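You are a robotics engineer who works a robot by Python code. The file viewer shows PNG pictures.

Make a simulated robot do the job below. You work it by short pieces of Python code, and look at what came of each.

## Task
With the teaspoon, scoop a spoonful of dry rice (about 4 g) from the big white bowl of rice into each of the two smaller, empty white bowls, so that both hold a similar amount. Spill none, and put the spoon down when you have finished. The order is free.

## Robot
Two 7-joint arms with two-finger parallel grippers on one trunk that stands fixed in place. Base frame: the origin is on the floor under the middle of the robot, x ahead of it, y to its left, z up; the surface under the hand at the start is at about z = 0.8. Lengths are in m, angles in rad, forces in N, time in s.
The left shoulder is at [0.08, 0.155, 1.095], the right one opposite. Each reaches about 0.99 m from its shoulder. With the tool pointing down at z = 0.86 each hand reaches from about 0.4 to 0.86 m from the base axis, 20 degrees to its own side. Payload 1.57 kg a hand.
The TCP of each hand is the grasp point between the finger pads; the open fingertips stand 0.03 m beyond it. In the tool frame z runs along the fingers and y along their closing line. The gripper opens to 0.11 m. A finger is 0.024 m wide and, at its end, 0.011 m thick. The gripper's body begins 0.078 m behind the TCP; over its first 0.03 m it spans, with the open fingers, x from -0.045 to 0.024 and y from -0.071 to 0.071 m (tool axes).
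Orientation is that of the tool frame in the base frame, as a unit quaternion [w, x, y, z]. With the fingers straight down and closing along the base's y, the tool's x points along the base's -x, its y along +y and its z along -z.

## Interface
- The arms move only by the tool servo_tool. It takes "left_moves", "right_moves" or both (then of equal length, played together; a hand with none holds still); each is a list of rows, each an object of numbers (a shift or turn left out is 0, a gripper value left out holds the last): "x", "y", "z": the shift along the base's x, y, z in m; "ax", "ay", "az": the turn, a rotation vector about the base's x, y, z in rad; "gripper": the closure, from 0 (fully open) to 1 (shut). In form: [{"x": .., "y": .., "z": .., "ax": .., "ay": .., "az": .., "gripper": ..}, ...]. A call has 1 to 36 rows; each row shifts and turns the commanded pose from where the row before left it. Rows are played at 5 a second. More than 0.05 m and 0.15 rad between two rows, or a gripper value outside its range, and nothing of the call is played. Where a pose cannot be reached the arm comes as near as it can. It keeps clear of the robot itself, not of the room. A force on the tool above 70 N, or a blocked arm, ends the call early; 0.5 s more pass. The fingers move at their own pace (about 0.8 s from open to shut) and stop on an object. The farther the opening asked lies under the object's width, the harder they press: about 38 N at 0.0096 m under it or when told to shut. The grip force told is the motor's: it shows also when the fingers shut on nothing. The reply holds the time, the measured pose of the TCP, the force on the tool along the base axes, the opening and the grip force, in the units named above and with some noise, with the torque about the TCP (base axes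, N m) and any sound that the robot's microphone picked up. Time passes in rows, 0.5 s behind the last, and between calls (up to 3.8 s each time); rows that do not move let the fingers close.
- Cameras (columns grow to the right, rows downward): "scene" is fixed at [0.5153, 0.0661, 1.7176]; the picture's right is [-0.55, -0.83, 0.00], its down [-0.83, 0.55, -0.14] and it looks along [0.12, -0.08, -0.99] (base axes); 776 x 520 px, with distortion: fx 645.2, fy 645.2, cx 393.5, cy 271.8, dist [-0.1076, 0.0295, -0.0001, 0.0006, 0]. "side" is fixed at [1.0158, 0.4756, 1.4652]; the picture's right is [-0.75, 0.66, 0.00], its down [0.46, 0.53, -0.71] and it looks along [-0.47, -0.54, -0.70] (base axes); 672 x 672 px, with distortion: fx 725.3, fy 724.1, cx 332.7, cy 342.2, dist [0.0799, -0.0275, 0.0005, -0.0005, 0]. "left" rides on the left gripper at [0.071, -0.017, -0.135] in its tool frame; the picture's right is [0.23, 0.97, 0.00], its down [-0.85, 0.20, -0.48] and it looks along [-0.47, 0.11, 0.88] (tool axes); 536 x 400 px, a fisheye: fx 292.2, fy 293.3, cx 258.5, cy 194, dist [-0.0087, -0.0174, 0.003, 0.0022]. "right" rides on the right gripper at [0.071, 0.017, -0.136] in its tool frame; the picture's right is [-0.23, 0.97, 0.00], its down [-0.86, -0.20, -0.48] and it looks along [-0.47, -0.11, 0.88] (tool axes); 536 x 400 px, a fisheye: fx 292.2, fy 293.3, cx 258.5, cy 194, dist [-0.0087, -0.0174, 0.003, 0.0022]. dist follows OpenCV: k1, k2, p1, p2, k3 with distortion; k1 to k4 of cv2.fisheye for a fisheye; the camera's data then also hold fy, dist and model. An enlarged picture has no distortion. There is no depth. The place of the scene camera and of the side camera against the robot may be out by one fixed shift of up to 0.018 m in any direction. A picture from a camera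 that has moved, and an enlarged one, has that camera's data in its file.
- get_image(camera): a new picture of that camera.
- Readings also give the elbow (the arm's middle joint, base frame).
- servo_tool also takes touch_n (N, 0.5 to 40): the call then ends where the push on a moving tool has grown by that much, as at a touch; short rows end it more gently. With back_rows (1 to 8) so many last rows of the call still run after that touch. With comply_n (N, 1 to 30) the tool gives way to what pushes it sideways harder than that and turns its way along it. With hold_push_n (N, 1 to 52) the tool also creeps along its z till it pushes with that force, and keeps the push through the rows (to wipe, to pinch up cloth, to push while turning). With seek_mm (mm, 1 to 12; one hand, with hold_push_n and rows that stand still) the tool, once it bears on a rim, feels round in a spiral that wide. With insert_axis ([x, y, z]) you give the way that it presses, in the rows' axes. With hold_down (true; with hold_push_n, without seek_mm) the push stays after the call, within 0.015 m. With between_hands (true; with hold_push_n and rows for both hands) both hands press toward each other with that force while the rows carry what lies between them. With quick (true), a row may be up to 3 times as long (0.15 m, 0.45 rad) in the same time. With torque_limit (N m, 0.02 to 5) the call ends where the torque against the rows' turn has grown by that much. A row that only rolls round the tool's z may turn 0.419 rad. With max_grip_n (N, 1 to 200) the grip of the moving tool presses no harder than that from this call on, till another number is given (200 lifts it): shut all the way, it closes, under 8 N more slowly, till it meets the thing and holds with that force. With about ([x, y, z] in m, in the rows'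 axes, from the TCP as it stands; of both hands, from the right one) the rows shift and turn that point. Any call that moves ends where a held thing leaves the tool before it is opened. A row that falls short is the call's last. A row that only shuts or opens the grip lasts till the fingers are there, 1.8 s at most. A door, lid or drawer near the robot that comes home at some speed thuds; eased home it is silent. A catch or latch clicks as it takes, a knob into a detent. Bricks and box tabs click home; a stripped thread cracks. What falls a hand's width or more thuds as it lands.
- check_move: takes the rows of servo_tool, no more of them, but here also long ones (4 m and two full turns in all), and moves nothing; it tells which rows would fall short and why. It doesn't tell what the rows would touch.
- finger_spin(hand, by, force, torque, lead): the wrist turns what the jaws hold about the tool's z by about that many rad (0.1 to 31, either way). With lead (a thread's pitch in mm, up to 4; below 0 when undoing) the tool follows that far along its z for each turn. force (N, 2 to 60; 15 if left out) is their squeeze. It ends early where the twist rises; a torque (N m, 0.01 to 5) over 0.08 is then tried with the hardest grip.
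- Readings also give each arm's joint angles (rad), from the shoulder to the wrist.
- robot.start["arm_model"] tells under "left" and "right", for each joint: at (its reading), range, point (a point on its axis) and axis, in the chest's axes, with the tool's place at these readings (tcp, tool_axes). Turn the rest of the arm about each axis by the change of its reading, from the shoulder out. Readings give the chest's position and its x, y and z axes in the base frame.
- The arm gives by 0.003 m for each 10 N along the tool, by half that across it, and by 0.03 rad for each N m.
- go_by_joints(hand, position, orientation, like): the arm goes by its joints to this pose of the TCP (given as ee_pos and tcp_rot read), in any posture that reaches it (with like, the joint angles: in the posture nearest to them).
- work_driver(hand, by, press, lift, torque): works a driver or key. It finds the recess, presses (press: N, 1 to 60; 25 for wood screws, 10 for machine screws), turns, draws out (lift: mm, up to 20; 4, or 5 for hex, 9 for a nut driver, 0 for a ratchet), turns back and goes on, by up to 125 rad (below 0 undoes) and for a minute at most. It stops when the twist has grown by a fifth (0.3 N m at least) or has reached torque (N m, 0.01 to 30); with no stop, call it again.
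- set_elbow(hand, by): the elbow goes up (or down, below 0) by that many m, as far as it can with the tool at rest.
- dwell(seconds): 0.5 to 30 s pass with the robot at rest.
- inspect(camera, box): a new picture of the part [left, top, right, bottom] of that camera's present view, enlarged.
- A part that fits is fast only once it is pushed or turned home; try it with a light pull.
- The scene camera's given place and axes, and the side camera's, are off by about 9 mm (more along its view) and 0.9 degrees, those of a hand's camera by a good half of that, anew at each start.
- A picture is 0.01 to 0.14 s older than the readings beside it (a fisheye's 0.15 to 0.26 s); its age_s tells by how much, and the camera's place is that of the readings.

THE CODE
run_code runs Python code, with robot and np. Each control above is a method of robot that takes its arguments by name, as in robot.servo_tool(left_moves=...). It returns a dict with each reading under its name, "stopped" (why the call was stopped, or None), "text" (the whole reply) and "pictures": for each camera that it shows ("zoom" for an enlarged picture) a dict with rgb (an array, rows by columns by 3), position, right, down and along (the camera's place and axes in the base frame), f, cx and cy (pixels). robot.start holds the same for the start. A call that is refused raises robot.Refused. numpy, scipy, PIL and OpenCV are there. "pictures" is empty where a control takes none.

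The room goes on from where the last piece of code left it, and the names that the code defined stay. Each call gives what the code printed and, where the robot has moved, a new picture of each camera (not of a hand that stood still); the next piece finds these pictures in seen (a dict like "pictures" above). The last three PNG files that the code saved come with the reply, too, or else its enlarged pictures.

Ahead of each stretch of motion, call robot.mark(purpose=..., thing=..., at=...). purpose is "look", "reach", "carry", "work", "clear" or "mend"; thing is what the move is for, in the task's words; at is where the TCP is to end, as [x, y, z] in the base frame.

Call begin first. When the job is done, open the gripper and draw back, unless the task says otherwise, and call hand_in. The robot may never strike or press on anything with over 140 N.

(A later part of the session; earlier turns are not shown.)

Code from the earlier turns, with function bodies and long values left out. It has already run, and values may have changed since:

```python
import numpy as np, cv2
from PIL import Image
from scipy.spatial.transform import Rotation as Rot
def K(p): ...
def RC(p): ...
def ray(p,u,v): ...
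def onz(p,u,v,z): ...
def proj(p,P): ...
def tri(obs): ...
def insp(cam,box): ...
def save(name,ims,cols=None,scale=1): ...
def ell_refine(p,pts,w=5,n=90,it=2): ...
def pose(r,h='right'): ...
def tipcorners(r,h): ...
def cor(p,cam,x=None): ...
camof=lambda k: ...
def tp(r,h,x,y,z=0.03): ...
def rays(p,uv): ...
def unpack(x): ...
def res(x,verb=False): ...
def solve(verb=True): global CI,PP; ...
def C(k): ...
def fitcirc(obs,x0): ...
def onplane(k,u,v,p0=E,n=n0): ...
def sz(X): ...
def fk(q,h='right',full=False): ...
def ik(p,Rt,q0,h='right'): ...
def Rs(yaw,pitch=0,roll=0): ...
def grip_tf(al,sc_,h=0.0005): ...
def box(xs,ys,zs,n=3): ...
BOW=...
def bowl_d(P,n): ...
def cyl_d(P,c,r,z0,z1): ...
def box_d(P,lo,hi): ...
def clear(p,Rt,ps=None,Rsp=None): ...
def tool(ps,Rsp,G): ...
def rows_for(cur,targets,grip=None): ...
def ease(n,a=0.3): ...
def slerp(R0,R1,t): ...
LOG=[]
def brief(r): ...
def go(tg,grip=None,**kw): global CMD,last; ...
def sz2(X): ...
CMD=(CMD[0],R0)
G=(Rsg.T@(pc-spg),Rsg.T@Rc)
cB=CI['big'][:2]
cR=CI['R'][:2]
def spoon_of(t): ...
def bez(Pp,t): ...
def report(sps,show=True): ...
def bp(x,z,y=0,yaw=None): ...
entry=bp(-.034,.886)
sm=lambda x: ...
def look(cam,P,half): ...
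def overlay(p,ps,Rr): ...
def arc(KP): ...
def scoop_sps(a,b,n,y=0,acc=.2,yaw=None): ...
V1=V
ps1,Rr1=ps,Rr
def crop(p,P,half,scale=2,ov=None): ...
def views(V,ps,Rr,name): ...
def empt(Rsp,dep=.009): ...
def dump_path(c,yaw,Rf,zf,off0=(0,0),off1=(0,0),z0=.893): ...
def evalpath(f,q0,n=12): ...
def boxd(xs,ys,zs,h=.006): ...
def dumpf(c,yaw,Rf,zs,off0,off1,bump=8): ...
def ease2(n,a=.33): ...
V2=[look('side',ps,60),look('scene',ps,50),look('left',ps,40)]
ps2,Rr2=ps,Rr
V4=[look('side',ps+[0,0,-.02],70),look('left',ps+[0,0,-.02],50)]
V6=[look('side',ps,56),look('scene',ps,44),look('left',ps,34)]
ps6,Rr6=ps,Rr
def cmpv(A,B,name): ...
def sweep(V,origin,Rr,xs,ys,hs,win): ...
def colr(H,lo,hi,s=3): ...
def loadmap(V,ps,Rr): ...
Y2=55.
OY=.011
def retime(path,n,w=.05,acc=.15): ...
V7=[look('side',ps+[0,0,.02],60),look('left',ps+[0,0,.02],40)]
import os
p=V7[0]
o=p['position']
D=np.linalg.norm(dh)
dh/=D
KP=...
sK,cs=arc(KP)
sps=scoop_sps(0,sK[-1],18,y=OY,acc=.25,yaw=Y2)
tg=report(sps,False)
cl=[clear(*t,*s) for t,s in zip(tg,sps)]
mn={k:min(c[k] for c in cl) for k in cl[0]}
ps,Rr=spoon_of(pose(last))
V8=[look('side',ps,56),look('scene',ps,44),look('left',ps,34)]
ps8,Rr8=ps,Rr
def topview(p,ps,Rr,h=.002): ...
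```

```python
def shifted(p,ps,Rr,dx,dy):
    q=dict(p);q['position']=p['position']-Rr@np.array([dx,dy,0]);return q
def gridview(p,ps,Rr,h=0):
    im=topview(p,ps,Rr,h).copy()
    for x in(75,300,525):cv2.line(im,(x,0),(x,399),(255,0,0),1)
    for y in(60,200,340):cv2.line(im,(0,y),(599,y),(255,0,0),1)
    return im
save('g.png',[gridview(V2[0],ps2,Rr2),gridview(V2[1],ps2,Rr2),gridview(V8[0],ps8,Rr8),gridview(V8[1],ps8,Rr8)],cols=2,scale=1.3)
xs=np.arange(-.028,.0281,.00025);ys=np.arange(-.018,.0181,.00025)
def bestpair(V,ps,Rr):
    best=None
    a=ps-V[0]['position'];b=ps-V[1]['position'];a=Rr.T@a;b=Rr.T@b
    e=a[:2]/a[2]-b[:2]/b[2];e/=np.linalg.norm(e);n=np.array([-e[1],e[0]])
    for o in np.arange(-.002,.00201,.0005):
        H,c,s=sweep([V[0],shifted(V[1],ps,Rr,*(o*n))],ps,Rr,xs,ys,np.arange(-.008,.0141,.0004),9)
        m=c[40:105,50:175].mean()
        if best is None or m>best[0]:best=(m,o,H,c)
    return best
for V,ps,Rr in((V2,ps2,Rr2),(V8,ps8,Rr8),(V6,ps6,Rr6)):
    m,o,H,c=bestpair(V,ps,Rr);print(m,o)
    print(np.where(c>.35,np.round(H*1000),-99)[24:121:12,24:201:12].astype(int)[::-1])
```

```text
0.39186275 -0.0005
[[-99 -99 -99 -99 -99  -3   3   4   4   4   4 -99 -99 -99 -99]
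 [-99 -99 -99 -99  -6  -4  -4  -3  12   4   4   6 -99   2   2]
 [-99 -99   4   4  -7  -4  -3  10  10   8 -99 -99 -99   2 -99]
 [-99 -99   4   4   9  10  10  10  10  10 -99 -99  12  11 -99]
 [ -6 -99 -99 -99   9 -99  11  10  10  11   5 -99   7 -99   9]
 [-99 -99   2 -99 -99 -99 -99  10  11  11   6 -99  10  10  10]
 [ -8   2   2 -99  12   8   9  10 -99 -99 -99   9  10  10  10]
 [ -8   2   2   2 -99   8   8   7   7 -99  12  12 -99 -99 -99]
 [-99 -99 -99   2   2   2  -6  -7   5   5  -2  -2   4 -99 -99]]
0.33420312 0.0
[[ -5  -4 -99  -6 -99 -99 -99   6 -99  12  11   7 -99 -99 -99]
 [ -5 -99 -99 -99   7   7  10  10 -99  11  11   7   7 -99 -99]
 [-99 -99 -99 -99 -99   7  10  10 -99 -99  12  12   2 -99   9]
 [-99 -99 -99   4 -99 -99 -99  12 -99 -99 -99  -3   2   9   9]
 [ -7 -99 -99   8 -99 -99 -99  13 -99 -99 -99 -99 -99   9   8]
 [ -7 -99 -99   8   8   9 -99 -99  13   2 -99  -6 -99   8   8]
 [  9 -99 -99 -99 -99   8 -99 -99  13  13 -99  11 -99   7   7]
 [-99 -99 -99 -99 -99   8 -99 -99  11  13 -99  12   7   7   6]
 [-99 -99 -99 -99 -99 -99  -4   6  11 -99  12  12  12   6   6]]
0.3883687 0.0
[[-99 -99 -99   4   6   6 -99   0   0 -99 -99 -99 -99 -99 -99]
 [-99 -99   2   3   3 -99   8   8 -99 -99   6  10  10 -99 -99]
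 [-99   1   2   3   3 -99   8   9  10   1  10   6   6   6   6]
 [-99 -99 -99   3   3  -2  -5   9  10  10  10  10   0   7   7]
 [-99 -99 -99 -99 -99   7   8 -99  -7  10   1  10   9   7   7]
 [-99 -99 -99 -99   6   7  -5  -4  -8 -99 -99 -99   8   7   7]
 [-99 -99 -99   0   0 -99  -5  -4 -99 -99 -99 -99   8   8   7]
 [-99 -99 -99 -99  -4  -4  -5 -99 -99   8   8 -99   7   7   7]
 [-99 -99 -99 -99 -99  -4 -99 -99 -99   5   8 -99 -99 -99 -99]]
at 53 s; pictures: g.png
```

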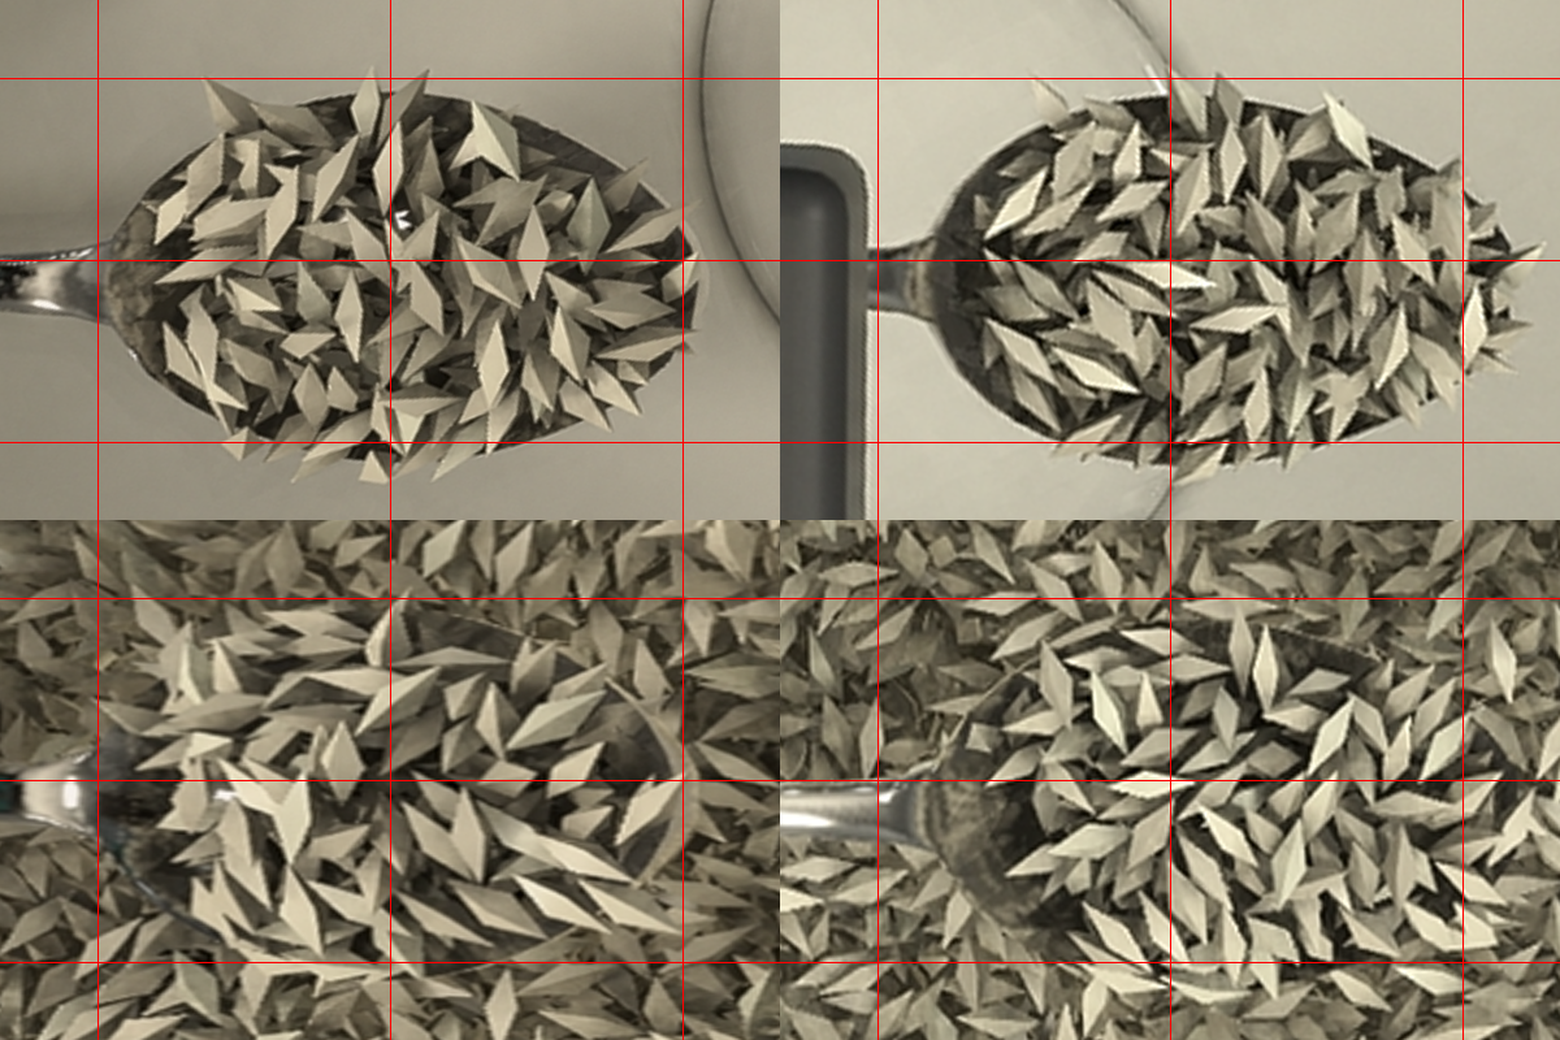

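```python
qn=np.array(last['right_joint angles']);out=[]
for yaw in(25,40):
  q0,_=ik(*tool(np.r_[cR,.9],Rs(yaw),G),qn)
  for yf in(10,25,40,55,70):
    for pit in(65,72,80):
      for rol in(-20,-40,-60,-80):
        Rf=Rs(yf,pit,rol)
        if not 41<empt(Rf)<52:continue
        f=dumpf(cR,yaw,Rf,[.903,.881,.871,.868,.868],(-.004,-.004),(0,-.006),bump=5)
        ev=evalpath(f,q0,7)
        if ev is None:continue
        tr,cl,q,reach,j6=ev
        out.append((round(np.linalg.norm(tr),2),yaw,yf,pit,rol,round(empt(Rf)),round(np.degrees(Rot.from_matrix(Rf@Rs(yaw).T).magnitude())),cl,q.round(2),round(reach,3),round(j6,2)))
out.sort(key=lambda a:a[0])
for o in [o for o in out if min(o[7].values())>=.012 and o[9]<.725][:20]:print(o)
```

```text
(np.float64(1.75), 25, 40, 72, -60, 42, 98, {'g_bowl': 0.025, 's_bowl': 0.026, 'obst': 0.038, 'left': 0.147}, array([-0.36,  0.86, -0.11,  1.75, -1.33,  1.18, -0.31]), np.float64(0.536), np.float64(0.33))
(np.float64(1.77), 25, 70, 80, -40, 44, 109, {'g_bowl': 0.026, 's_bowl': 0.027, 'obst': 0.035, 'left': 0.145}, array([-0.33,  0.85, -0.07,  1.78, -1.44,  1.16, -0.49]), np.float64(0.538), np.float64(0.33))
(np.float64(1.8), 25, 55, 80, -40, 44, 101, {'g_bowl': 0.026, 's_bowl': 0.027, 'obst': 0.031, 'left': 0.138}, array([-0.3 ,  0.95, -0.03,  1.54, -1.22,  1.36, -0.55]), np.float64(0.585), np.float64(0.33))
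(np.float64(1.81), 25, 25, 72, -60, 42, 91, {'g_bowl': 0.026, 's_bowl': 0.027, 'obst': 0.034, 'left': 0.135}, array([-0.33,  0.96, -0.07,  1.5 , -1.13,  1.39, -0.36]), np.float64(0.594), np.float64(0.33))
(np.float64(1.81), 25, 40, 80, -60, 46, 104, {'g_bowl': 0.026, 's_bowl': 0.027, 'obst': 0.035, 'left': 0.131}, array([-0.35,  0.93, -0.08,  1.65, -1.3 ,  1.3 , -0.46]), np.float64(0.561), np.float64(0.33))
(np.float64(1.83), 40, 55, 80, -40, 44, 94, {'g_bowl': 0.026, 's_bowl': 0.027, 'obst': 0.024, 'left': 0.138}, array([-0.26,  0.95,  0.04,  1.54, -1.26,  1.4 , -0.54]), np.float64(0.585), np.float64(0.48))
(np.float64(1.83), 40, 70, 80, -20, 42, 91, {'g_bowl': 0.026, 's_bowl': 0.027, 'obst': 0.02, 'left': 0.145}, array([-0.22,  0.98,  0.07,  1.43, -1.19,  1.47, -0.63]), np.float64(0.611), np.float64(0.48))
(np.float64(1.84), 25, 70, 80, -20, 42, 98, {'g_bowl': 0.026, 's_bowl': 0.027, 'obst': 0.027, 'left': 0.145}, array([-0.26,  0.98,  0.02,  1.43, -1.15,  1.44, -0.64]), np.float64(0.611), np.float64(0.33))
(np.float64(1.84), 40, 70, 80, -40, 44, 101, {'g_bowl': 0.026, 's_bowl': 0.027, 'obst': 0.027, 'left': 0.145}, array([-0.27,  0.84,  0.01,  1.78, -1.47,  1.21, -0.48]), np.float64(0.543), np.float64(0.48))
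(np.float64(1.85), 40, 40, 72, -60, 42, 91, {'g_bowl': 0.026, 's_bowl': 0.027, 'obst': 0.03, 'left': 0.147}, array([-0.3 ,  0.86, -0.03,  1.75, -1.37,  1.23, -0.3 ]), np.float64(0.536), np.float64(0.48))
(np.float64(1.87), 25, 25, 80, -80, 49, 108, {'g_bowl': 0.026, 's_bowl': 0.027, 'obst': 0.038, 'left': 0.126}, array([-0.4 ,  0.92, -0.13,  1.73, -1.39,  1.26, -0.38]), np.float64(0.542), np.float64(0.33))
(np.float64(1.87), 25, 55, 72, -60, 42, 106, {'g_bowl': 0.024, 's_bowl': 0.025, 'obst': 0.041, 'left': 0.168}, array([-0.4 ,  0.78, -0.19,  1.96, -1.61,  0.99, -0.21]), np.float64(0.512), np.float64(0.33))
(np.float64(1.87), 25, 55, 80, -60, 46, 112, {'g_bowl': 0.025, 's_bowl': 0.027, 'obst': 0.039, 'left': 0.146}, array([-0.39,  0.83, -0.14,  1.88, -1.55,  1.11, -0.36]), np.float64(0.526), np.float64(0.33))
(np.float64(1.87), 40, 25, 72, -60, 42, 86, {'g_bowl': 0.026, 's_bowl': 0.027, 'obst': 0.027, 'left': 0.135}, array([-0.28,  0.96, -0.  ,  1.5 , -1.17,  1.42, -0.35]), np.float64(0.594), np.float64(0.48))
(np.float64(1.87), 40, 40, 80, -60, 46, 97, {'g_bowl': 0.026, 's_bowl': 0.027, 'obst': 0.027, 'left': 0.131}, array([-0.3 ,  0.92, -0.  ,  1.65, -1.34,  1.34, -0.45]), np.float64(0.561), np.float64(0.48))
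(np.float64(1.89), 25, 10, 65, -80, 45, 93, {'g_bowl': 0.025, 's_bowl': 0.027, 'obst': 0.043, 'left': 0.13}, array([-0.44,  0.96, -0.18,  1.65, -1.22,  1.3 , -0.12]), np.float64(0.56), np.float64(0.33))
(np.float64(1.89), 25, 10, 72, -80, 47, 97, {'g_bowl': 0.026, 's_bowl': 0.027, 'obst': 0.038, 'left': 0.126}, array([-0.4 ,  0.99, -0.13,  1.57, -1.2 ,  1.38, -0.28]), np.float64(0.58), np.float64(0.33))
(np.float64(1.89), 25, 25, 72, -80, 47, 103, {'g_bowl': 0.025, 's_bowl': 0.027, 'obst': 0.043, 'left': 0.135}, array([-0.45,  0.89, -0.19,  1.82, -1.43,  1.17, -0.18]), np.float64(0.523), np.float64(0.33))
(np.float64(1.93), 25, 10, 80, -80, 49, 101, {'g_bowl': 0.026, 's_bowl': 0.027, 'obst': 0.033, 'left': 0.124}, array([-0.35,  1.03, -0.08,  1.46, -1.19,  1.47, -0.46]), np.float64(0.604), np.float64(0.33))
(np.float64(1.93), 25, 25, 80, -60, 46, 97, {'g_bowl': 0.026, 's_bowl': 0.027, 'obst': 0.03, 'left': 0.126}, array([-0.31,  1.04, -0.04,  1.38, -1.12,  1.51, -0.52]), np.float64(0.621), np.float64(0.33))
at 53 s; pictures: none, as the robot has not moved
```

```python
YR=22.;RfR=Rs(20,74,-74)
fR=dumpf(cR,YR,RfR,[.903,.880,.869,.866,.866],(-.006,-.004),(-.002,-.007),bump=6)
psA,RA=spoon_of(CMD);pe=fR(0)[0]
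sps=[(np.r_[psA[:2]*(1-t)+pe[:2]*t,psA[2]+(pe[2]-psA[2])*sm((t-.75)/.25)],Rs(Y2+(YR-Y2)*t)) for t in ease2(30,.3)]
tg=report(sps,False)
cl=[clear(*t,*s) for t,s in zip(tg,sps)];mn={k:min(c[k] for c in cl) for k in cl[0]};print(mn)
q=ik(*tg[-1],qn)[0]
for t in np.linspace(0,1,11):
    ps,Rr=fR(t);tl=tool(ps,Rr,G);q,e=ik(*tl,q);print(round(t,1),ps,round(empt(Rr)),clear(*tl,ps,Rr),q.round(2))
ck=robot.check_move(right_moves=rows_for(CMD,tg[4::5]+[tool(*fR(t),G) for t in np.linspace(.1,1,10)]))['text'];print(ck)
assert min(mn.values())>=.009 and 'every row' in ck
robot.mark(purpose='carry',thing='spoonful of rice to the right small bowl',at=tg[-1][0].tolist())
r=go(tg)
ps,Rr=spoon_of(pose(last))
V10=[look('side',ps,56),look('scene',ps,50),look('left',ps,34)];ps10,Rr10=ps,Rr
save('v10.png',[topview(V2[0],ps2,Rr2),topview(V2[1],ps2,Rr2),topview(V1[2],ps1,Rr1)]+[topview(v,ps10,Rr10) for v in V10],cols=3)
```

```text
{'g_bowl': 0.012, 's_bowl': 0.011, 'obst': 0.067, 'left': 0.204}
0.0 [ 0.6742 -0.2033  0.903 ] 39 {'g_bowl': 0.027, 's_bowl': 0.027, 'obst': 0.081, 'left': 0.384} [ 0.52  0.5   0.37  2.04 -0.37  0.3  -0.3 ]
0.1 [ 0.6746 -0.2036  0.8922] 29 {'g_bowl': 0.026, 's_bowl': 0.027, 'obst': 0.06, 'left': 0.373} [ 0.32  0.52  0.21  1.95 -0.48  0.47 -0.24]
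0.2 [ 0.675  -0.2039  0.8834] 19 {'g_bowl': 0.026, 's_bowl': 0.028, 'obst': 0.044, 'left': 0.348} [ 0.18  0.56  0.14  1.86 -0.59  0.64 -0.2 ]
0.3 [ 0.6754 -0.2042  0.8771] 10 {'g_bowl': 0.029, 's_bowl': 0.031, 'obst': 0.039, 'left': 0.311} [ 0.08  0.61  0.09  1.78 -0.68  0.78 -0.2 ]
0.4 [ 0.6758 -0.2045  0.8721] 2 {'g_bowl': 0.031, 's_bowl': 0.034, 'obst': 0.046, 'left': 0.276} [-0.    0.66  0.06  1.72 -0.77  0.89 -0.21]
0.5 [ 0.6762 -0.2048  0.869 ] 6 {'g_bowl': 0.034, 's_bowl': 0.038, 'obst': 0.054, 'left': 0.245} [-0.08  0.7   0.03  1.7  -0.86  0.97 -0.22]
0.6 [ 0.6766 -0.2051  0.8673] 13 {'g_bowl': 0.037, 's_bowl': 0.04, 'obst': 0.065, 'left': 0.218} [-0.15  0.74 -0.    1.69 -0.95  1.03 -0.21]
0.7 [ 0.677  -0.2054  0.8662] 20 {'g_bowl': 0.04, 's_bowl': 0.037, 'obst': 0.068, 'left': 0.194} [-0.22  0.77 -0.04  1.7  -1.05  1.08 -0.19]
0.8 [ 0.6774 -0.2057  0.866 ] 29 {'g_bowl': 0.046, 's_bowl': 0.036, 'obst': 0.066, 'left': 0.17} [-0.28  0.83 -0.06  1.67 -1.11  1.17 -0.23]
0.9 [ 0.6778 -0.206   0.866 ] 38 {'g_bowl': 0.053, 's_bowl': 0.035, 'obst': 0.065, 'left': 0.151} [-0.33  0.89 -0.09  1.64 -1.18  1.25 -0.27]
1.0 [ 0.6782 -0.2063  0.866 ] 46 {'g_bowl': 0.053, 's_bowl': 0.034, 'obst': 0.064, 'left': 0.131} [-0.39  0.95 -0.12  1.63 -1.25  1.32 -0.32]
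every row is in reach
err [-0.1334  0.1981 -0.6316] [-0.0067  0.2937 -0.0045]
t 60.0 stopped None pos [0.6027, -0.2317, 0.924] F [-0.6, 0.1, -1.1] T [-0.02, 0.06, -0.02] w 0.0064 g 28.5 q [0.506, 0.49, 0.347, 2.047, -0.339, 0.293, -0.319]
Traceback (most recent call last):
  File "code39", line 16, in <module>
    V10=[look('side',ps,56),look('scene',ps,50),look('left',ps,34)];ps10,Rr10=ps,Rr
                                                ~~~~^^^^^^^^^^^^^^
  File "code20", line 10, in look
    z=insp(cam,[int(max(0,u-half)),int(max(0,v-half)),int(min(W,u+half)),int(min(H,v+half))]);return cor(z,cam)
  File "code3", line 2, in insp
    def insp(cam,box): return robot.inspect(camera=cam,box=box)['pictures']['zoom']
                              ~~~~~~~~~~~~~^^^^^^^^^^^^^^^^^^^^
Refused: -7 is not a number from 0 to 536
at 60 s; pictures: scene, right, side, 137_zoom.png, 139_zoom.png
```

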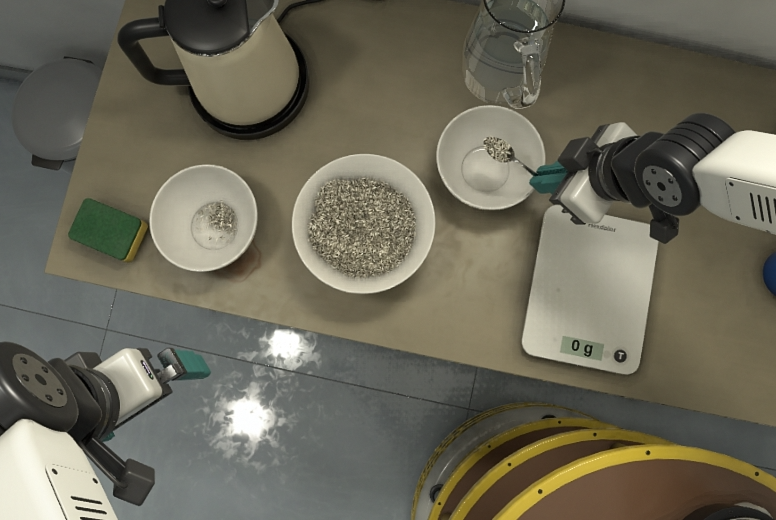

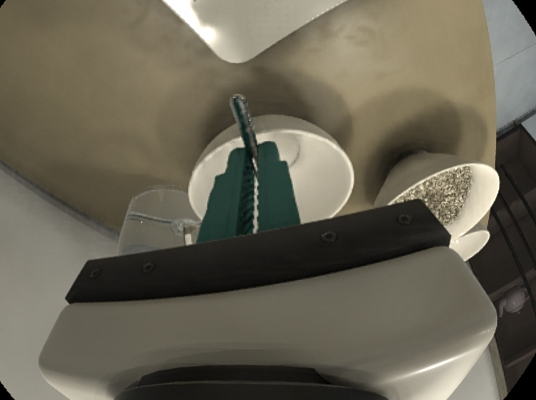

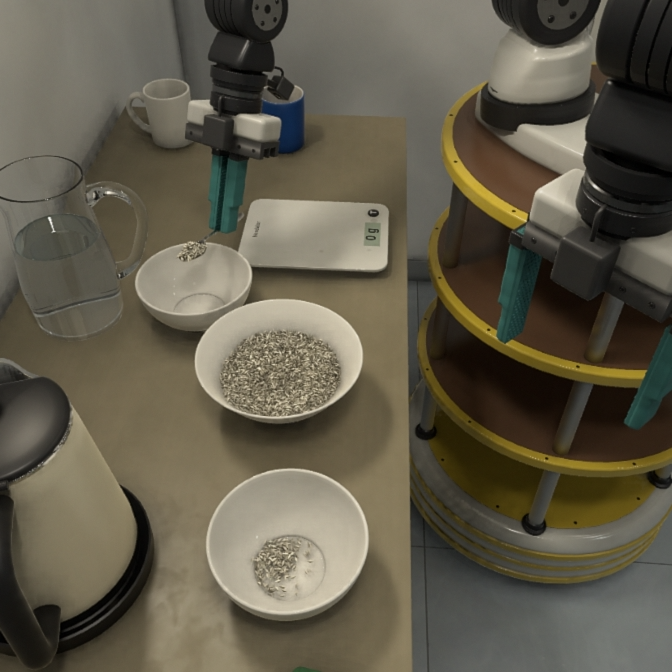

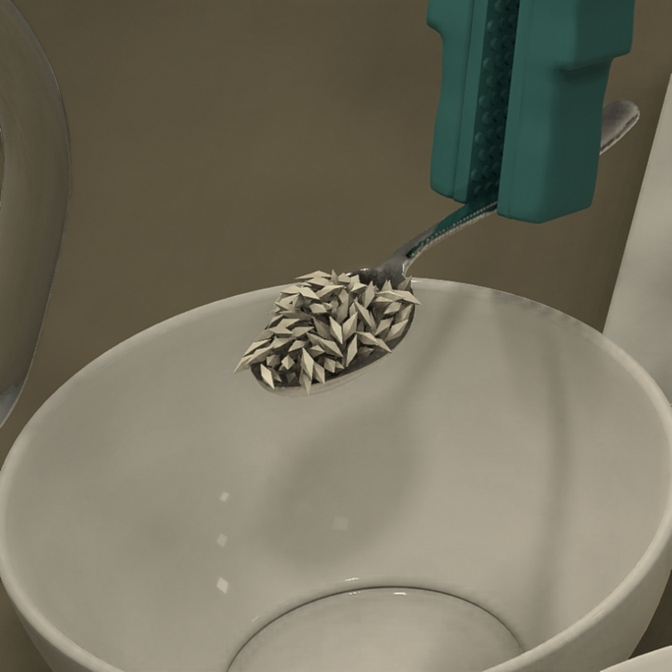

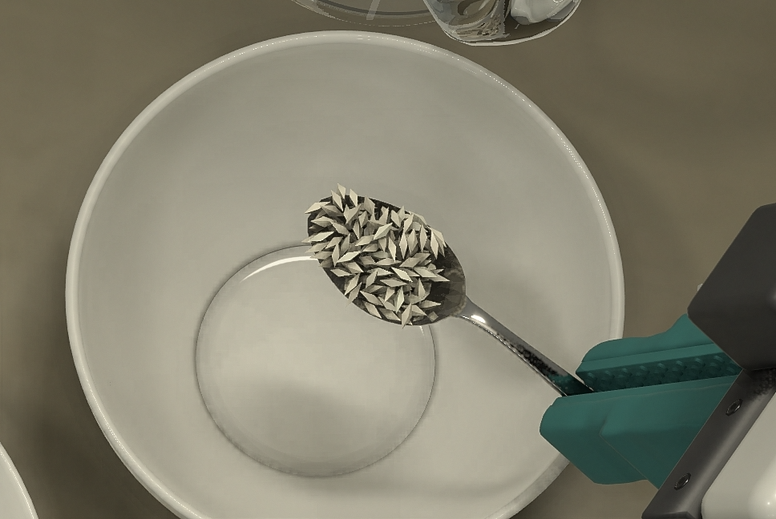

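```python
TD=1.07
sps=[fR(t*TD) for t in ease(23,.2)]
tg=report(sps,False)
cl=[clear(*t,*s) for t,s in zip(tg,sps)];mn={k:min(c[k] for c in cl) for k in cl[0]};print(mn,empt(sps[-1][1]),max(Rot.from_matrix(a[1]@b[1].T).magnitude() for a,b in zip(tg,tg[1:])))
ck=robot.check_move(right_moves=rows_for(CMD,tg))['text'];print(ck)
assert min(mn.values())>=.012 and 'every row' in ck
robot.mark(purpose='work',thing='tip the rice into the right small bowl',at=tg[-1][0].tolist())
r=go(tg)
V11=[look('side',np.r_[cR,.84],64),look('scene',np.r_[cR,.83],50),cor(insp('left',[0,60,90,200]),'left')]
save('v11.png',V11)
```

```text
{'g_bowl': 0.026, 's_bowl': 0.027, 'obst': 0.039, 'left': 0.119} 51.77936158998164 0.1138423111425607
every row is in reach
err [ 0.6085  0.5683 -0.8045] [-0.1035  0.0664  0.0277]
t 65.2 stopped None pos [0.6596, -0.1854, 0.9399] F [-0.2, 0.0, -0.5] T [0.05, -0.01, -0.01] w 0.0064 g 28.7 q [-0.421, 0.99, -0.133, 1.635, -1.299, 1.372, -0.339]
at 65 s; pictures: scene, right, side
```

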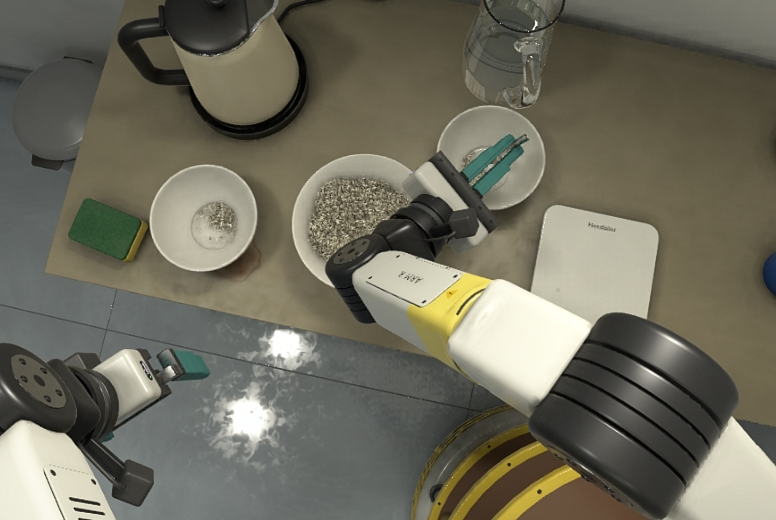

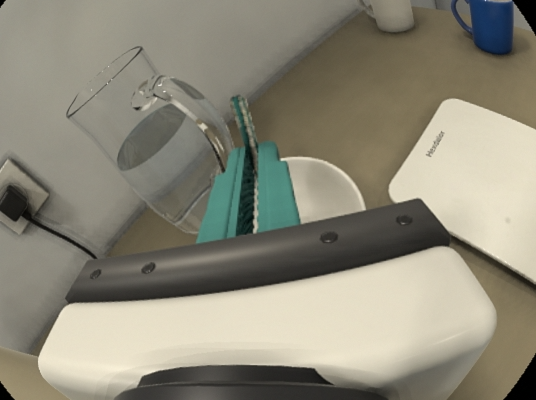

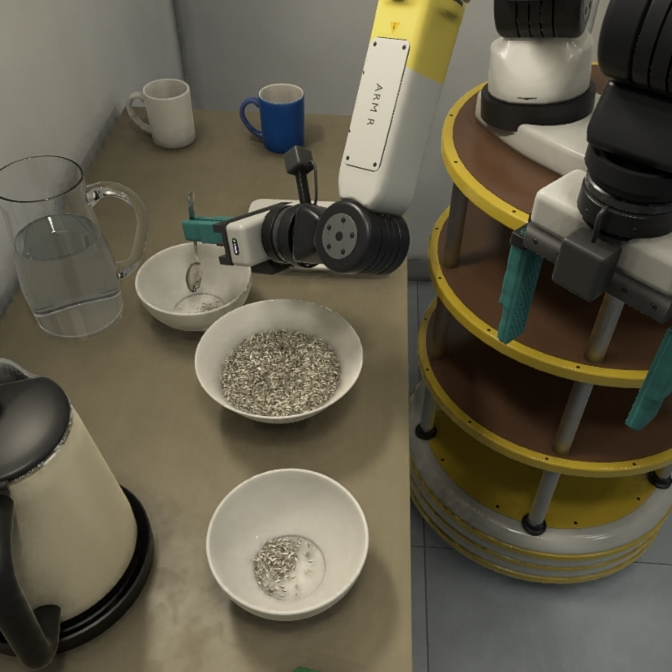

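View /workdir/runs/start0/v11.png

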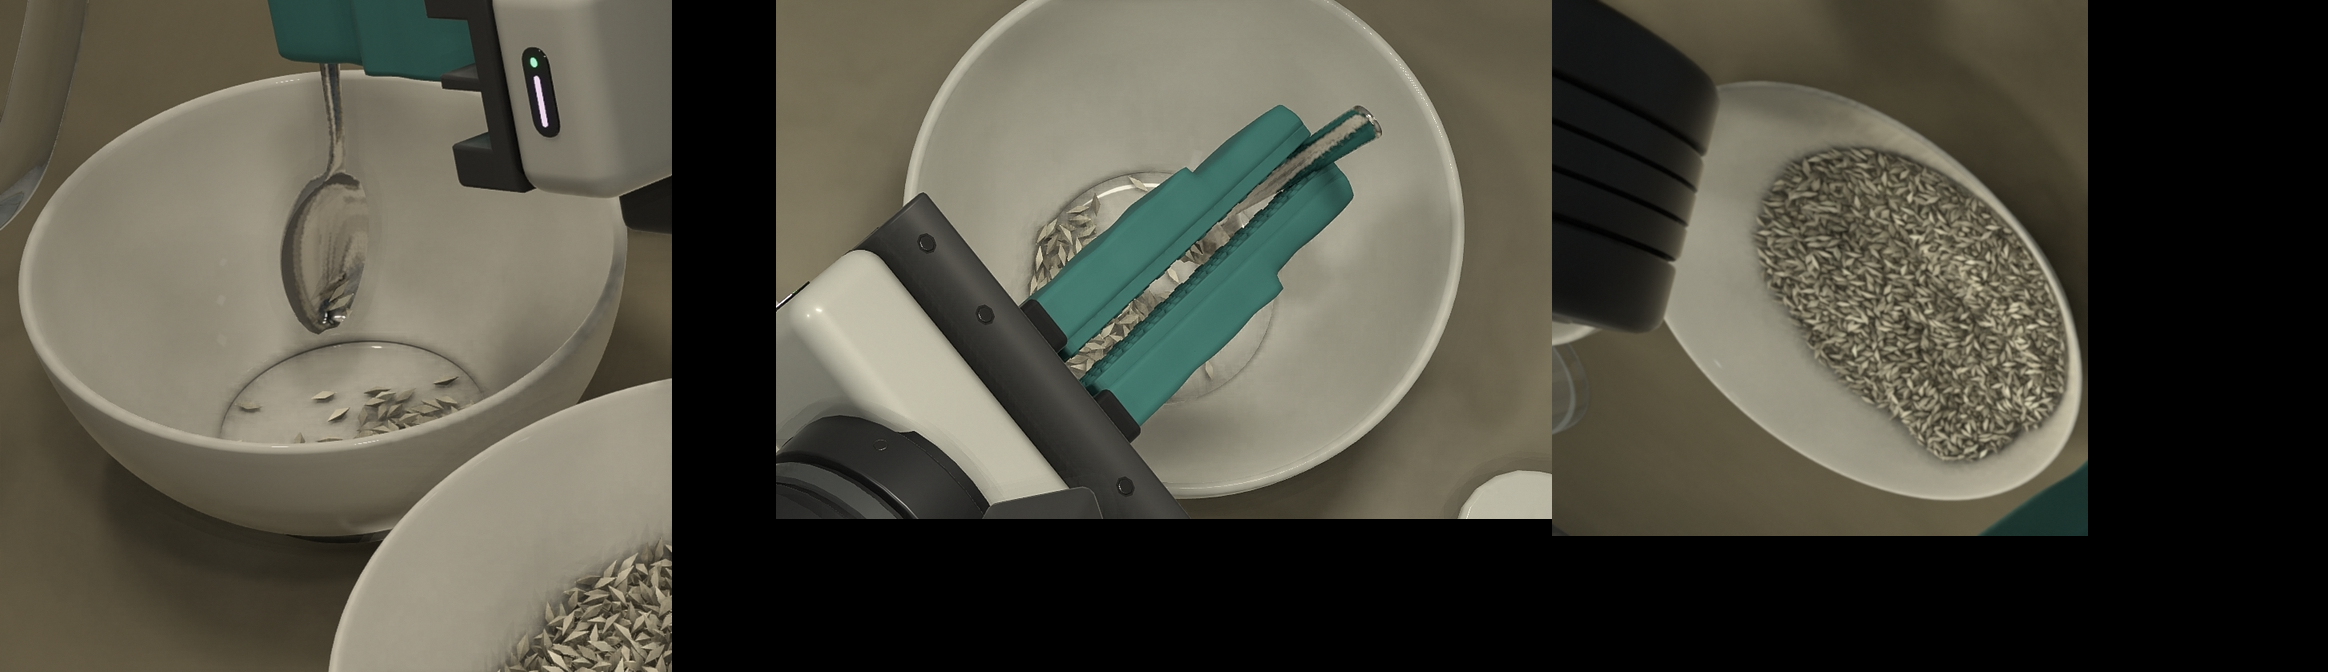

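```python
ps,Rr=spoon_of(pose(last))
a=look('side',ps,40);b=look('right',ps,40)
ims=[crop(a,ps,120,3.5),crop(V4[0],spoon_of(pose(LOG[-6]))[0] if False else entry,120,3.5)]
save('v12.png',ims+[b['rgb']])
```

```text
at 65 s; pictures: none, as the robot has not moved
```

View /workdir/runs/start0/v12.png

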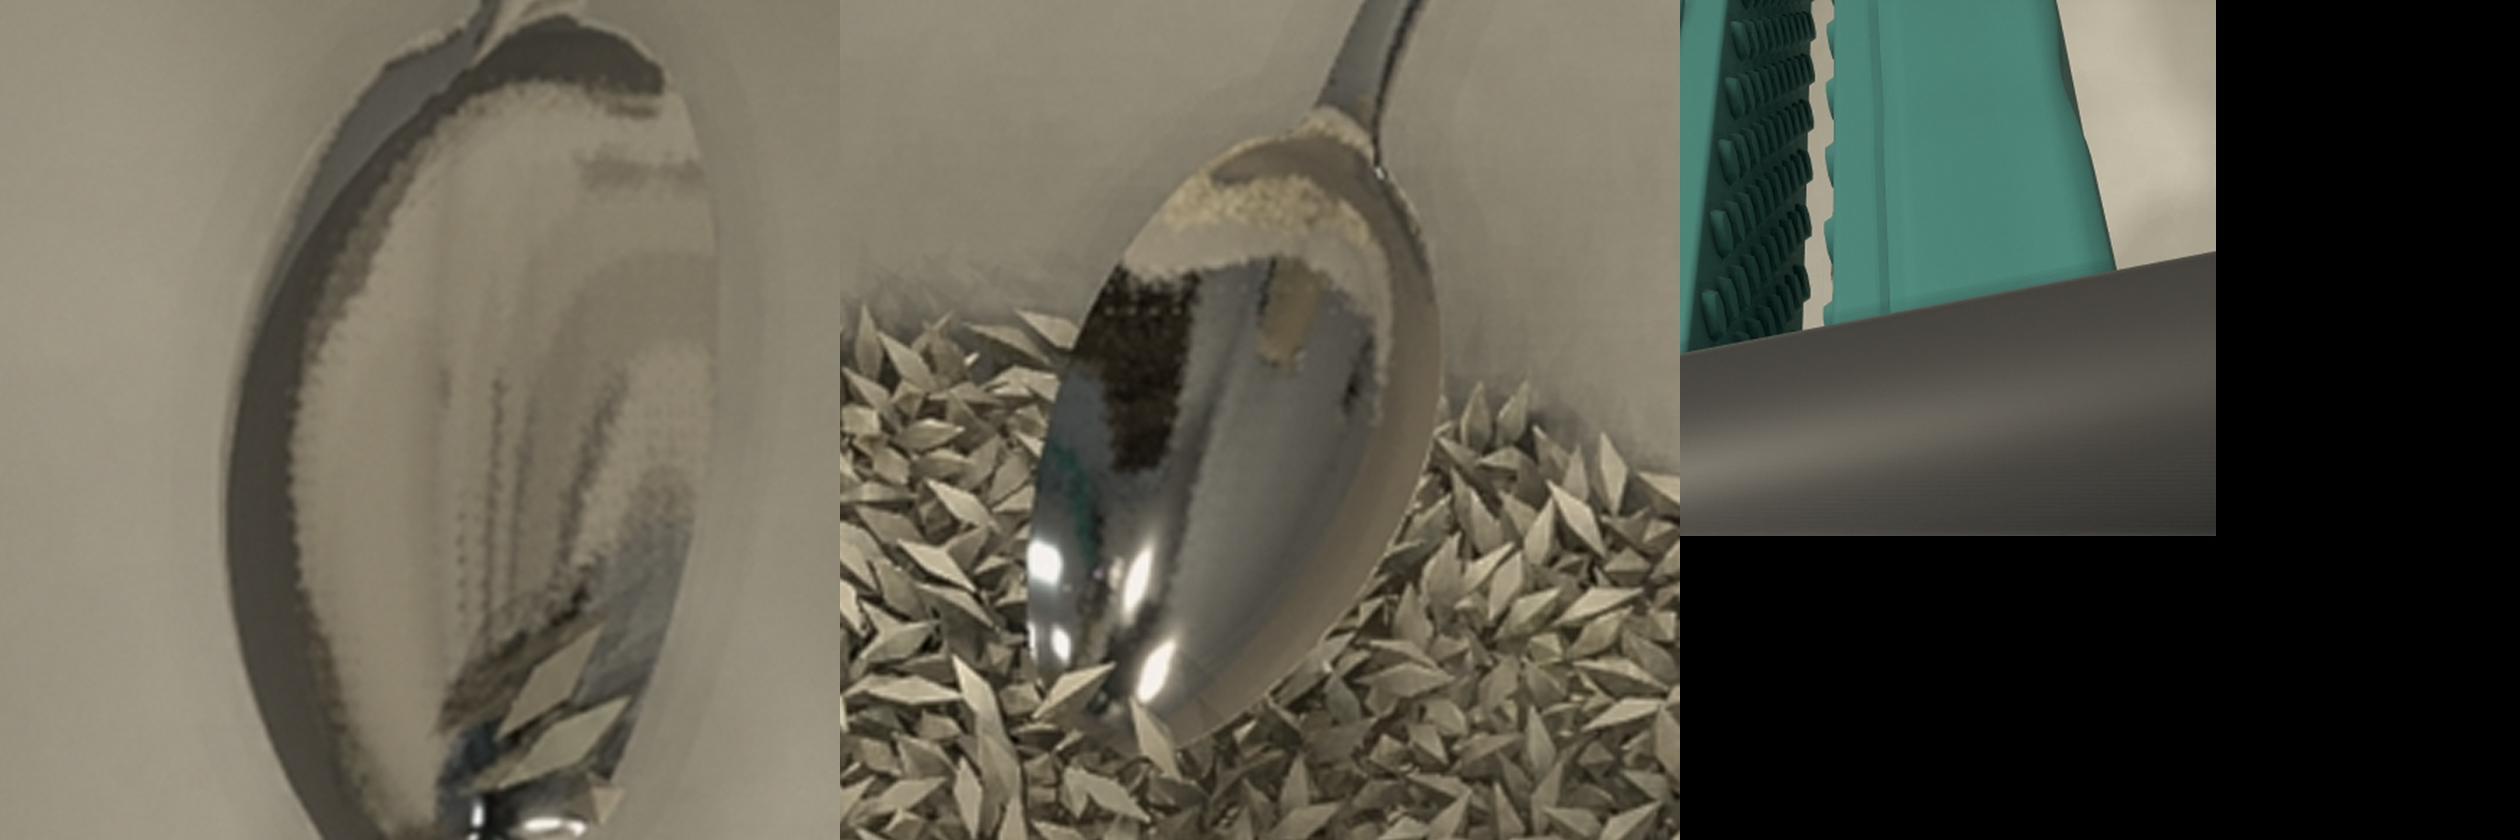

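```python
psA,RA=spoon_of(CMD)
nh=RA[:,2].copy();nh[2]=0;nh/=np.linalg.norm(nh);axd=np.cross([0,0,1.],nh)
print('tilt',np.degrees(np.arccos(RA[2,2])),nh)
sps=[(psA+np.array([0,0,.004])*t,Rot.from_rotvec(axd*np.radians(15)*t).as_matrix()@RA) for t in (.3,.7,1.)]
tg=report(sps)
cl=[clear(*t,*s) for t,s in zip(tg,sps)];mn={k:min(c[k] for c in cl) for k in cl[0]}
ck=robot.check_move(right_moves=rows_for(CMD,tg))['text'];print(ck)
assert min(mn.values())>=.015 and 'every row' in ck
robot.mark(purpose='work',thing='tip the last grains into the right small bowl',at=tg[-1][0].tolist())
r=go(tg)
ps,Rr=spoon_of(pose(last))
a=look('side',ps,40)
Image.fromarray(crop(a,ps,170,2.5)).save('v13.png')
```

```text
tilt 91.01154804366013 [-0.1341  0.991   0.    ]
[ 0.6785 -0.2065  0.8672] tilt 96 d 0.006 a 0.079 {'g_bowl': 0.035, 's_bowl': 0.035, 'obst': 0.071, 'left': 0.117} [-0.45  1.04 -0.15  1.6  -1.31  1.42 -0.33] 
[ 0.6785 -0.2065  0.8688] tilt 102 d 0.008 a 0.105 {'g_bowl': 0.023, 's_bowl': 0.037, 'obst': 0.077, 'left': 0.111} [-0.48  1.11 -0.18  1.57 -1.33  1.49 -0.31] 
[ 0.6785 -0.2065  0.87  ] tilt 106 d 0.006 a 0.079 {'g_bowl': 0.013, 's_bowl': 0.039, 'obst': 0.082, 'left': 0.105} [-0.5   1.16 -0.2   1.54 -1.34  1.55 -0.3 ] 
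every row is in reach
Traceback (most recent call last):
  File "code42", line 9, in <module>
    assert min(mn.values())>=.015 and 'every row' in ck
           ^^^^^^^^^^^^^^^^^^^^^^^^^^^^^^^^^^^^^^^^^^^^
AssertionError
at 65 s; pictures: scene, side
```

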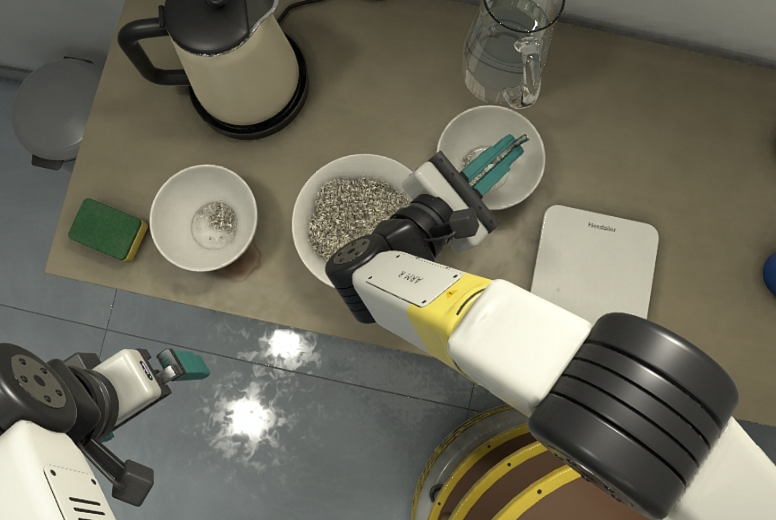

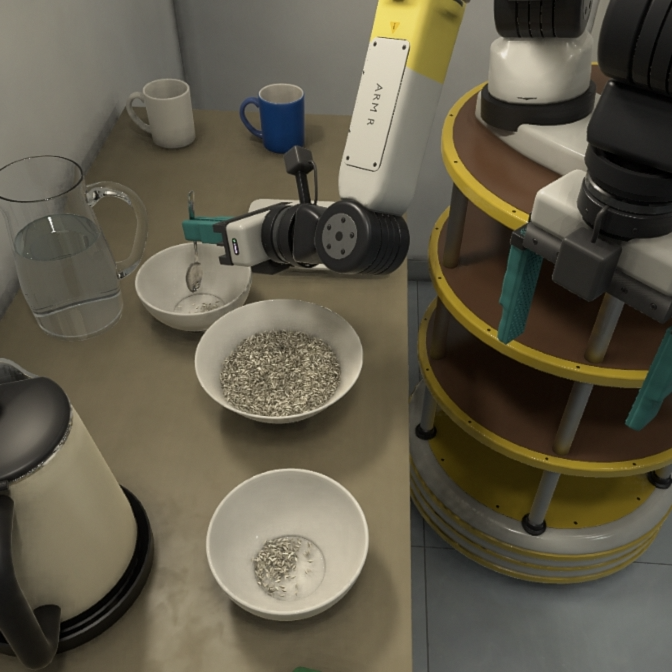

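```python
sps=[(psA+np.array([0,0,.020])*t,Rot.from_rotvec(axd*np.radians(16)*t).as_matrix()@RA) for t in (.3,.7,1.)]
tg=report(sps)
cl=[clear(*t,*s) for t,s in zip(tg,sps)];mn={k:min(c[k] for c in cl) for k in cl[0]}
assert min(mn.values())>=.02
robot.mark(purpose='work',thing='tip the last grains into the right small bowl',at=tg[-1][0].tolist())
r=go(tg)
ps,Rr=spoon_of(pose(last))
a=look('side',ps,40)
Image.fromarray(crop(a,ps,170,2.5)).save('v13.png')
```

```text
[ 0.6785 -0.2065  0.872 ] tilt 96 d 0.007 a 0.084 {'g_bowl': 0.039, 's_bowl': 0.04, 'obst': 0.071, 'left': 0.115} [-0.45  1.04 -0.16  1.6  -1.31  1.43 -0.33] 
[ 0.6785 -0.2065  0.88  ] tilt 102 d 0.009 a 0.112 {'g_bowl': 0.033, 's_bowl': 0.049, 'obst': 0.078, 'left': 0.108} [-0.49  1.09 -0.19  1.58 -1.33  1.51 -0.32] 
[ 0.6785 -0.2065  0.886 ] tilt 107 d 0.006 a 0.084 {'g_bowl': 0.025, 's_bowl': 0.053, 'obst': 0.083, 'left': 0.101} [-0.51  1.14 -0.21  1.55 -1.34  1.56 -0.31] 
err [ 0.1509 -0.8558 -1.4836] [-0.1841 -0.0853 -0.0672]
t 66.2 stopped None pos [0.6565, -0.1673, 0.95] F [0.3, 0.7, 0.6] T [-0.03, -0.02, 0.0] w 0.0064 g 28.4 q [-0.518, 1.133, -0.215, 1.562, -1.333, 1.564, -0.302]
at 66 s; pictures: scene, right, side, v13.png
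```

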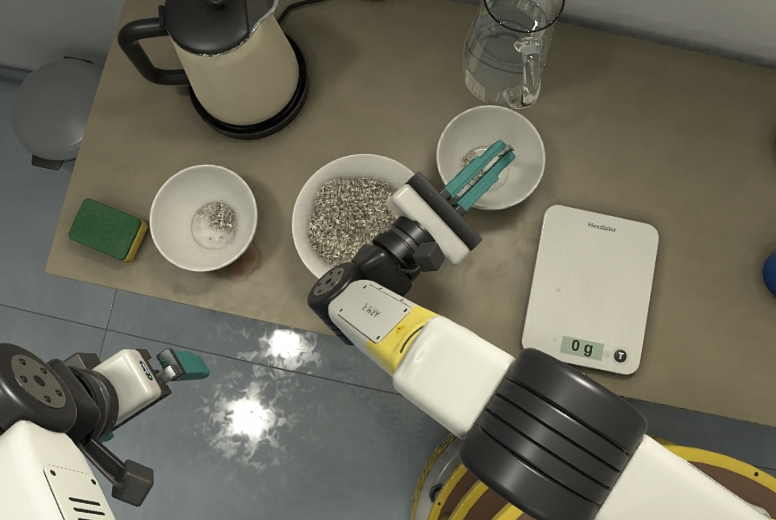

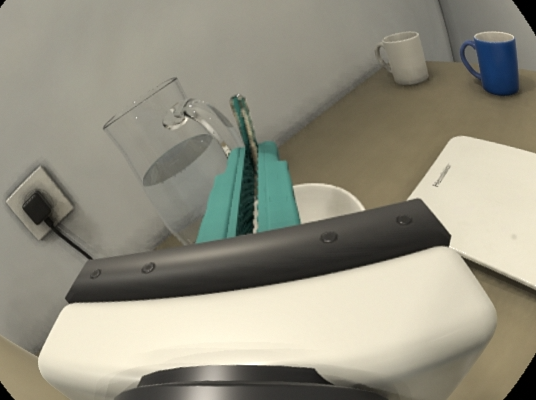

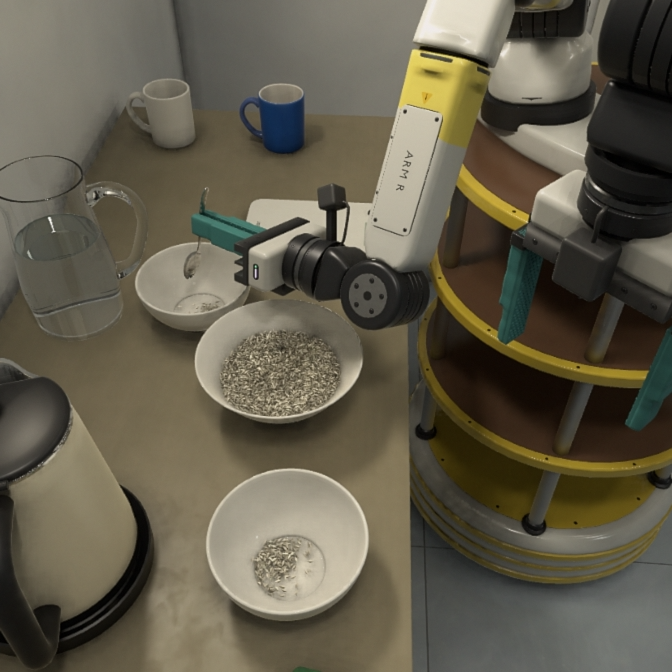

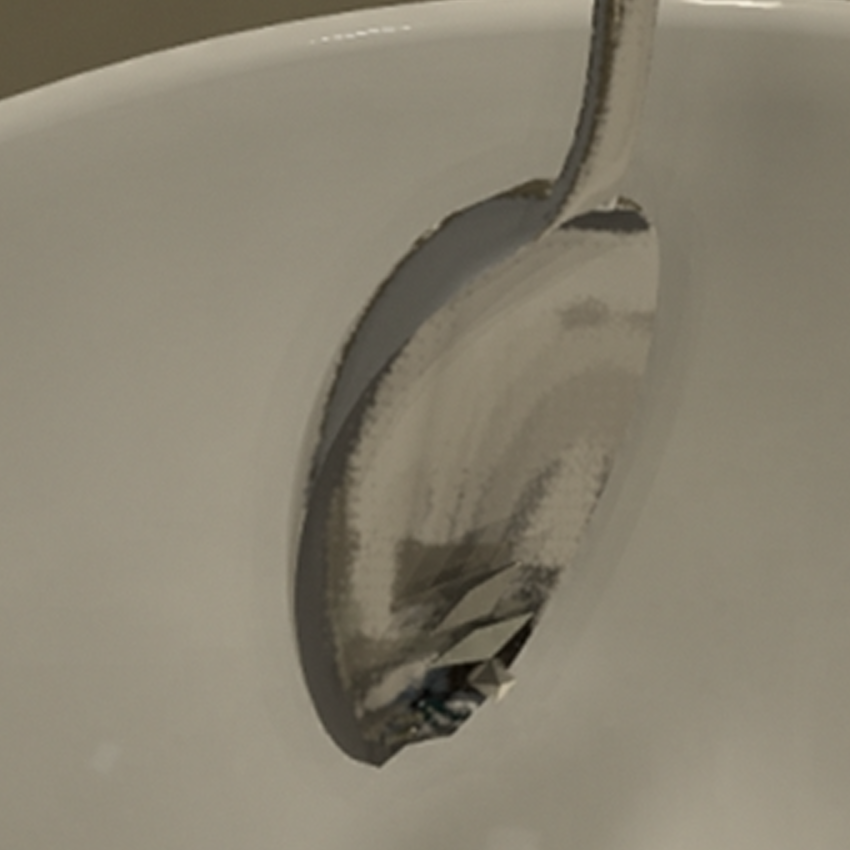

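```python
psA,RA=spoon_of(CMD);zt=CMD[1][:,2]
for sg in(1,-1):
    Rt=Rot.from_rotvec(zt*sg*np.radians(30)).as_matrix()@RA;print(sg,Rt[2])
    if Rt[2,1]>RA[2,1]:SG=sg
print(RA[2])
sps=[(psA+nh*a+np.array([0,0,b]),Rot.from_rotvec(zt*SG*np.radians(c)).as_matrix()@RA) for a,b,c in((-.010,0,14),(.014,.002,34),(-.012,0,18))]
tg=report(sps)
cl=[clear(*t,*s) for t,s in zip(tg,sps)];mn={k:min(c[k] for c in cl) for k in cl[0]}
assert min(mn.values())>=.02
robot.mark(purpose='work',thing='shake the last grains into the right small bowl',at=tg[-1][0].tolist())
r=go(tg,quick=True)
ps,Rr=spoon_of(pose(last))
a=look('side',ps,40)
Image.fromarray(crop(a,ps,170,2.5)).save('v14.png')
```

```text
1 [-0.7192 -0.6642 -0.204 ]
-1 [-0.907   0.3117 -0.2833]
[-0.9343 -0.2036 -0.2926]
[ 0.6798 -0.2164  0.886 ] tilt 108 d 0.018 a 0.244 {'g_bowl': 0.029, 's_bowl': 0.043, 'obst': 0.068, 'left': 0.105} [-0.48  1.15 -0.21  1.5  -1.36  1.56 -0.59] 
[ 0.6766 -0.1926  0.888 ] tilt 106 d 0.034 a 0.349 {'g_bowl': 0.017, 's_bowl': 0.055, 'obst': 0.088, 'left': 0.081} [-0.49  1.2  -0.17  1.37 -1.36  1.62 -1.01] 
[ 0.6801 -0.2184  0.886 ] tilt 107 d 0.033 a 0.279 {'g_bowl': 0.024, 's_bowl': 0.041, 'obst': 0.065, 'left': 0.106} [-0.48  1.16 -0.2   1.48 -1.37  1.56 -0.67] 
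Traceback (most recent call last):
  File "code44", line 10, in <module>
    assert min(mn.values())>=.02
           ^^^^^^^^^^^^^^^^^^^^^
AssertionError
at 66 s; pictures: none, as the robot has not moved
```

```python
sps=[(psA+nh*a+np.array([0,0,b]),Rot.from_rotvec(zt*SG*np.radians(c)).as_matrix()@RA) for a,b,c in((-.010,0.002,13),(.012,.009,31),(-.012,0.003,16))]
tg=report(sps)
cl=[clear(*t,*s) for t,s in zip(tg,sps)];mn={k:min(c[k] for c in cl) for k in cl[0]}
assert min(mn.values())>=.02
robot.mark(purpose='work',thing='shake the last grains into the right small bowl',at=tg[-1][0].tolist())
r=go(tg,quick=True)
ps,Rr=spoon_of(pose(last))
a=look('side',ps,40)
Image.fromarray(crop(a,ps,170,2.5)).save('v14.png')
```

```text
[ 0.6798 -0.2164  0.888 ] tilt 108 d 0.017 a 0.227 {'g_bowl': 0.031, 's_bowl': 0.044, 'obst': 0.068, 'left': 0.105} [-0.49  1.14 -0.21  1.51 -1.36  1.56 -0.57] 
[ 0.6769 -0.1946  0.895 ] tilt 106 d 0.031 a 0.314 {'g_bowl': 0.027, 's_bowl': 0.057, 'obst': 0.086, 'left': 0.079} [-0.49  1.18 -0.18  1.39 -1.35  1.61 -0.95] 
[ 0.6801 -0.2184  0.889 ] tilt 107 d 0.030 a 0.262 {'g_bowl': 0.029, 's_bowl': 0.042, 'obst': 0.065, 'left': 0.106} [-0.48  1.15 -0.21  1.49 -1.37  1.56 -0.63] 
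err [-0.6164  1.3325 -1.2588] [-0.2672  0.0142 -0.0866]
t 67.4 stopped None pos [0.6745, -0.1733, 0.9544] F [0.5, 0.5, -0.2] T [0.01, 0.02, 0.03] w 0.0064 g 29.3 q [-0.478, 1.14, -0.195, 1.508, -1.372, 1.571, -0.62]
at 68 s; pictures: scene, right, side, v14.png
```

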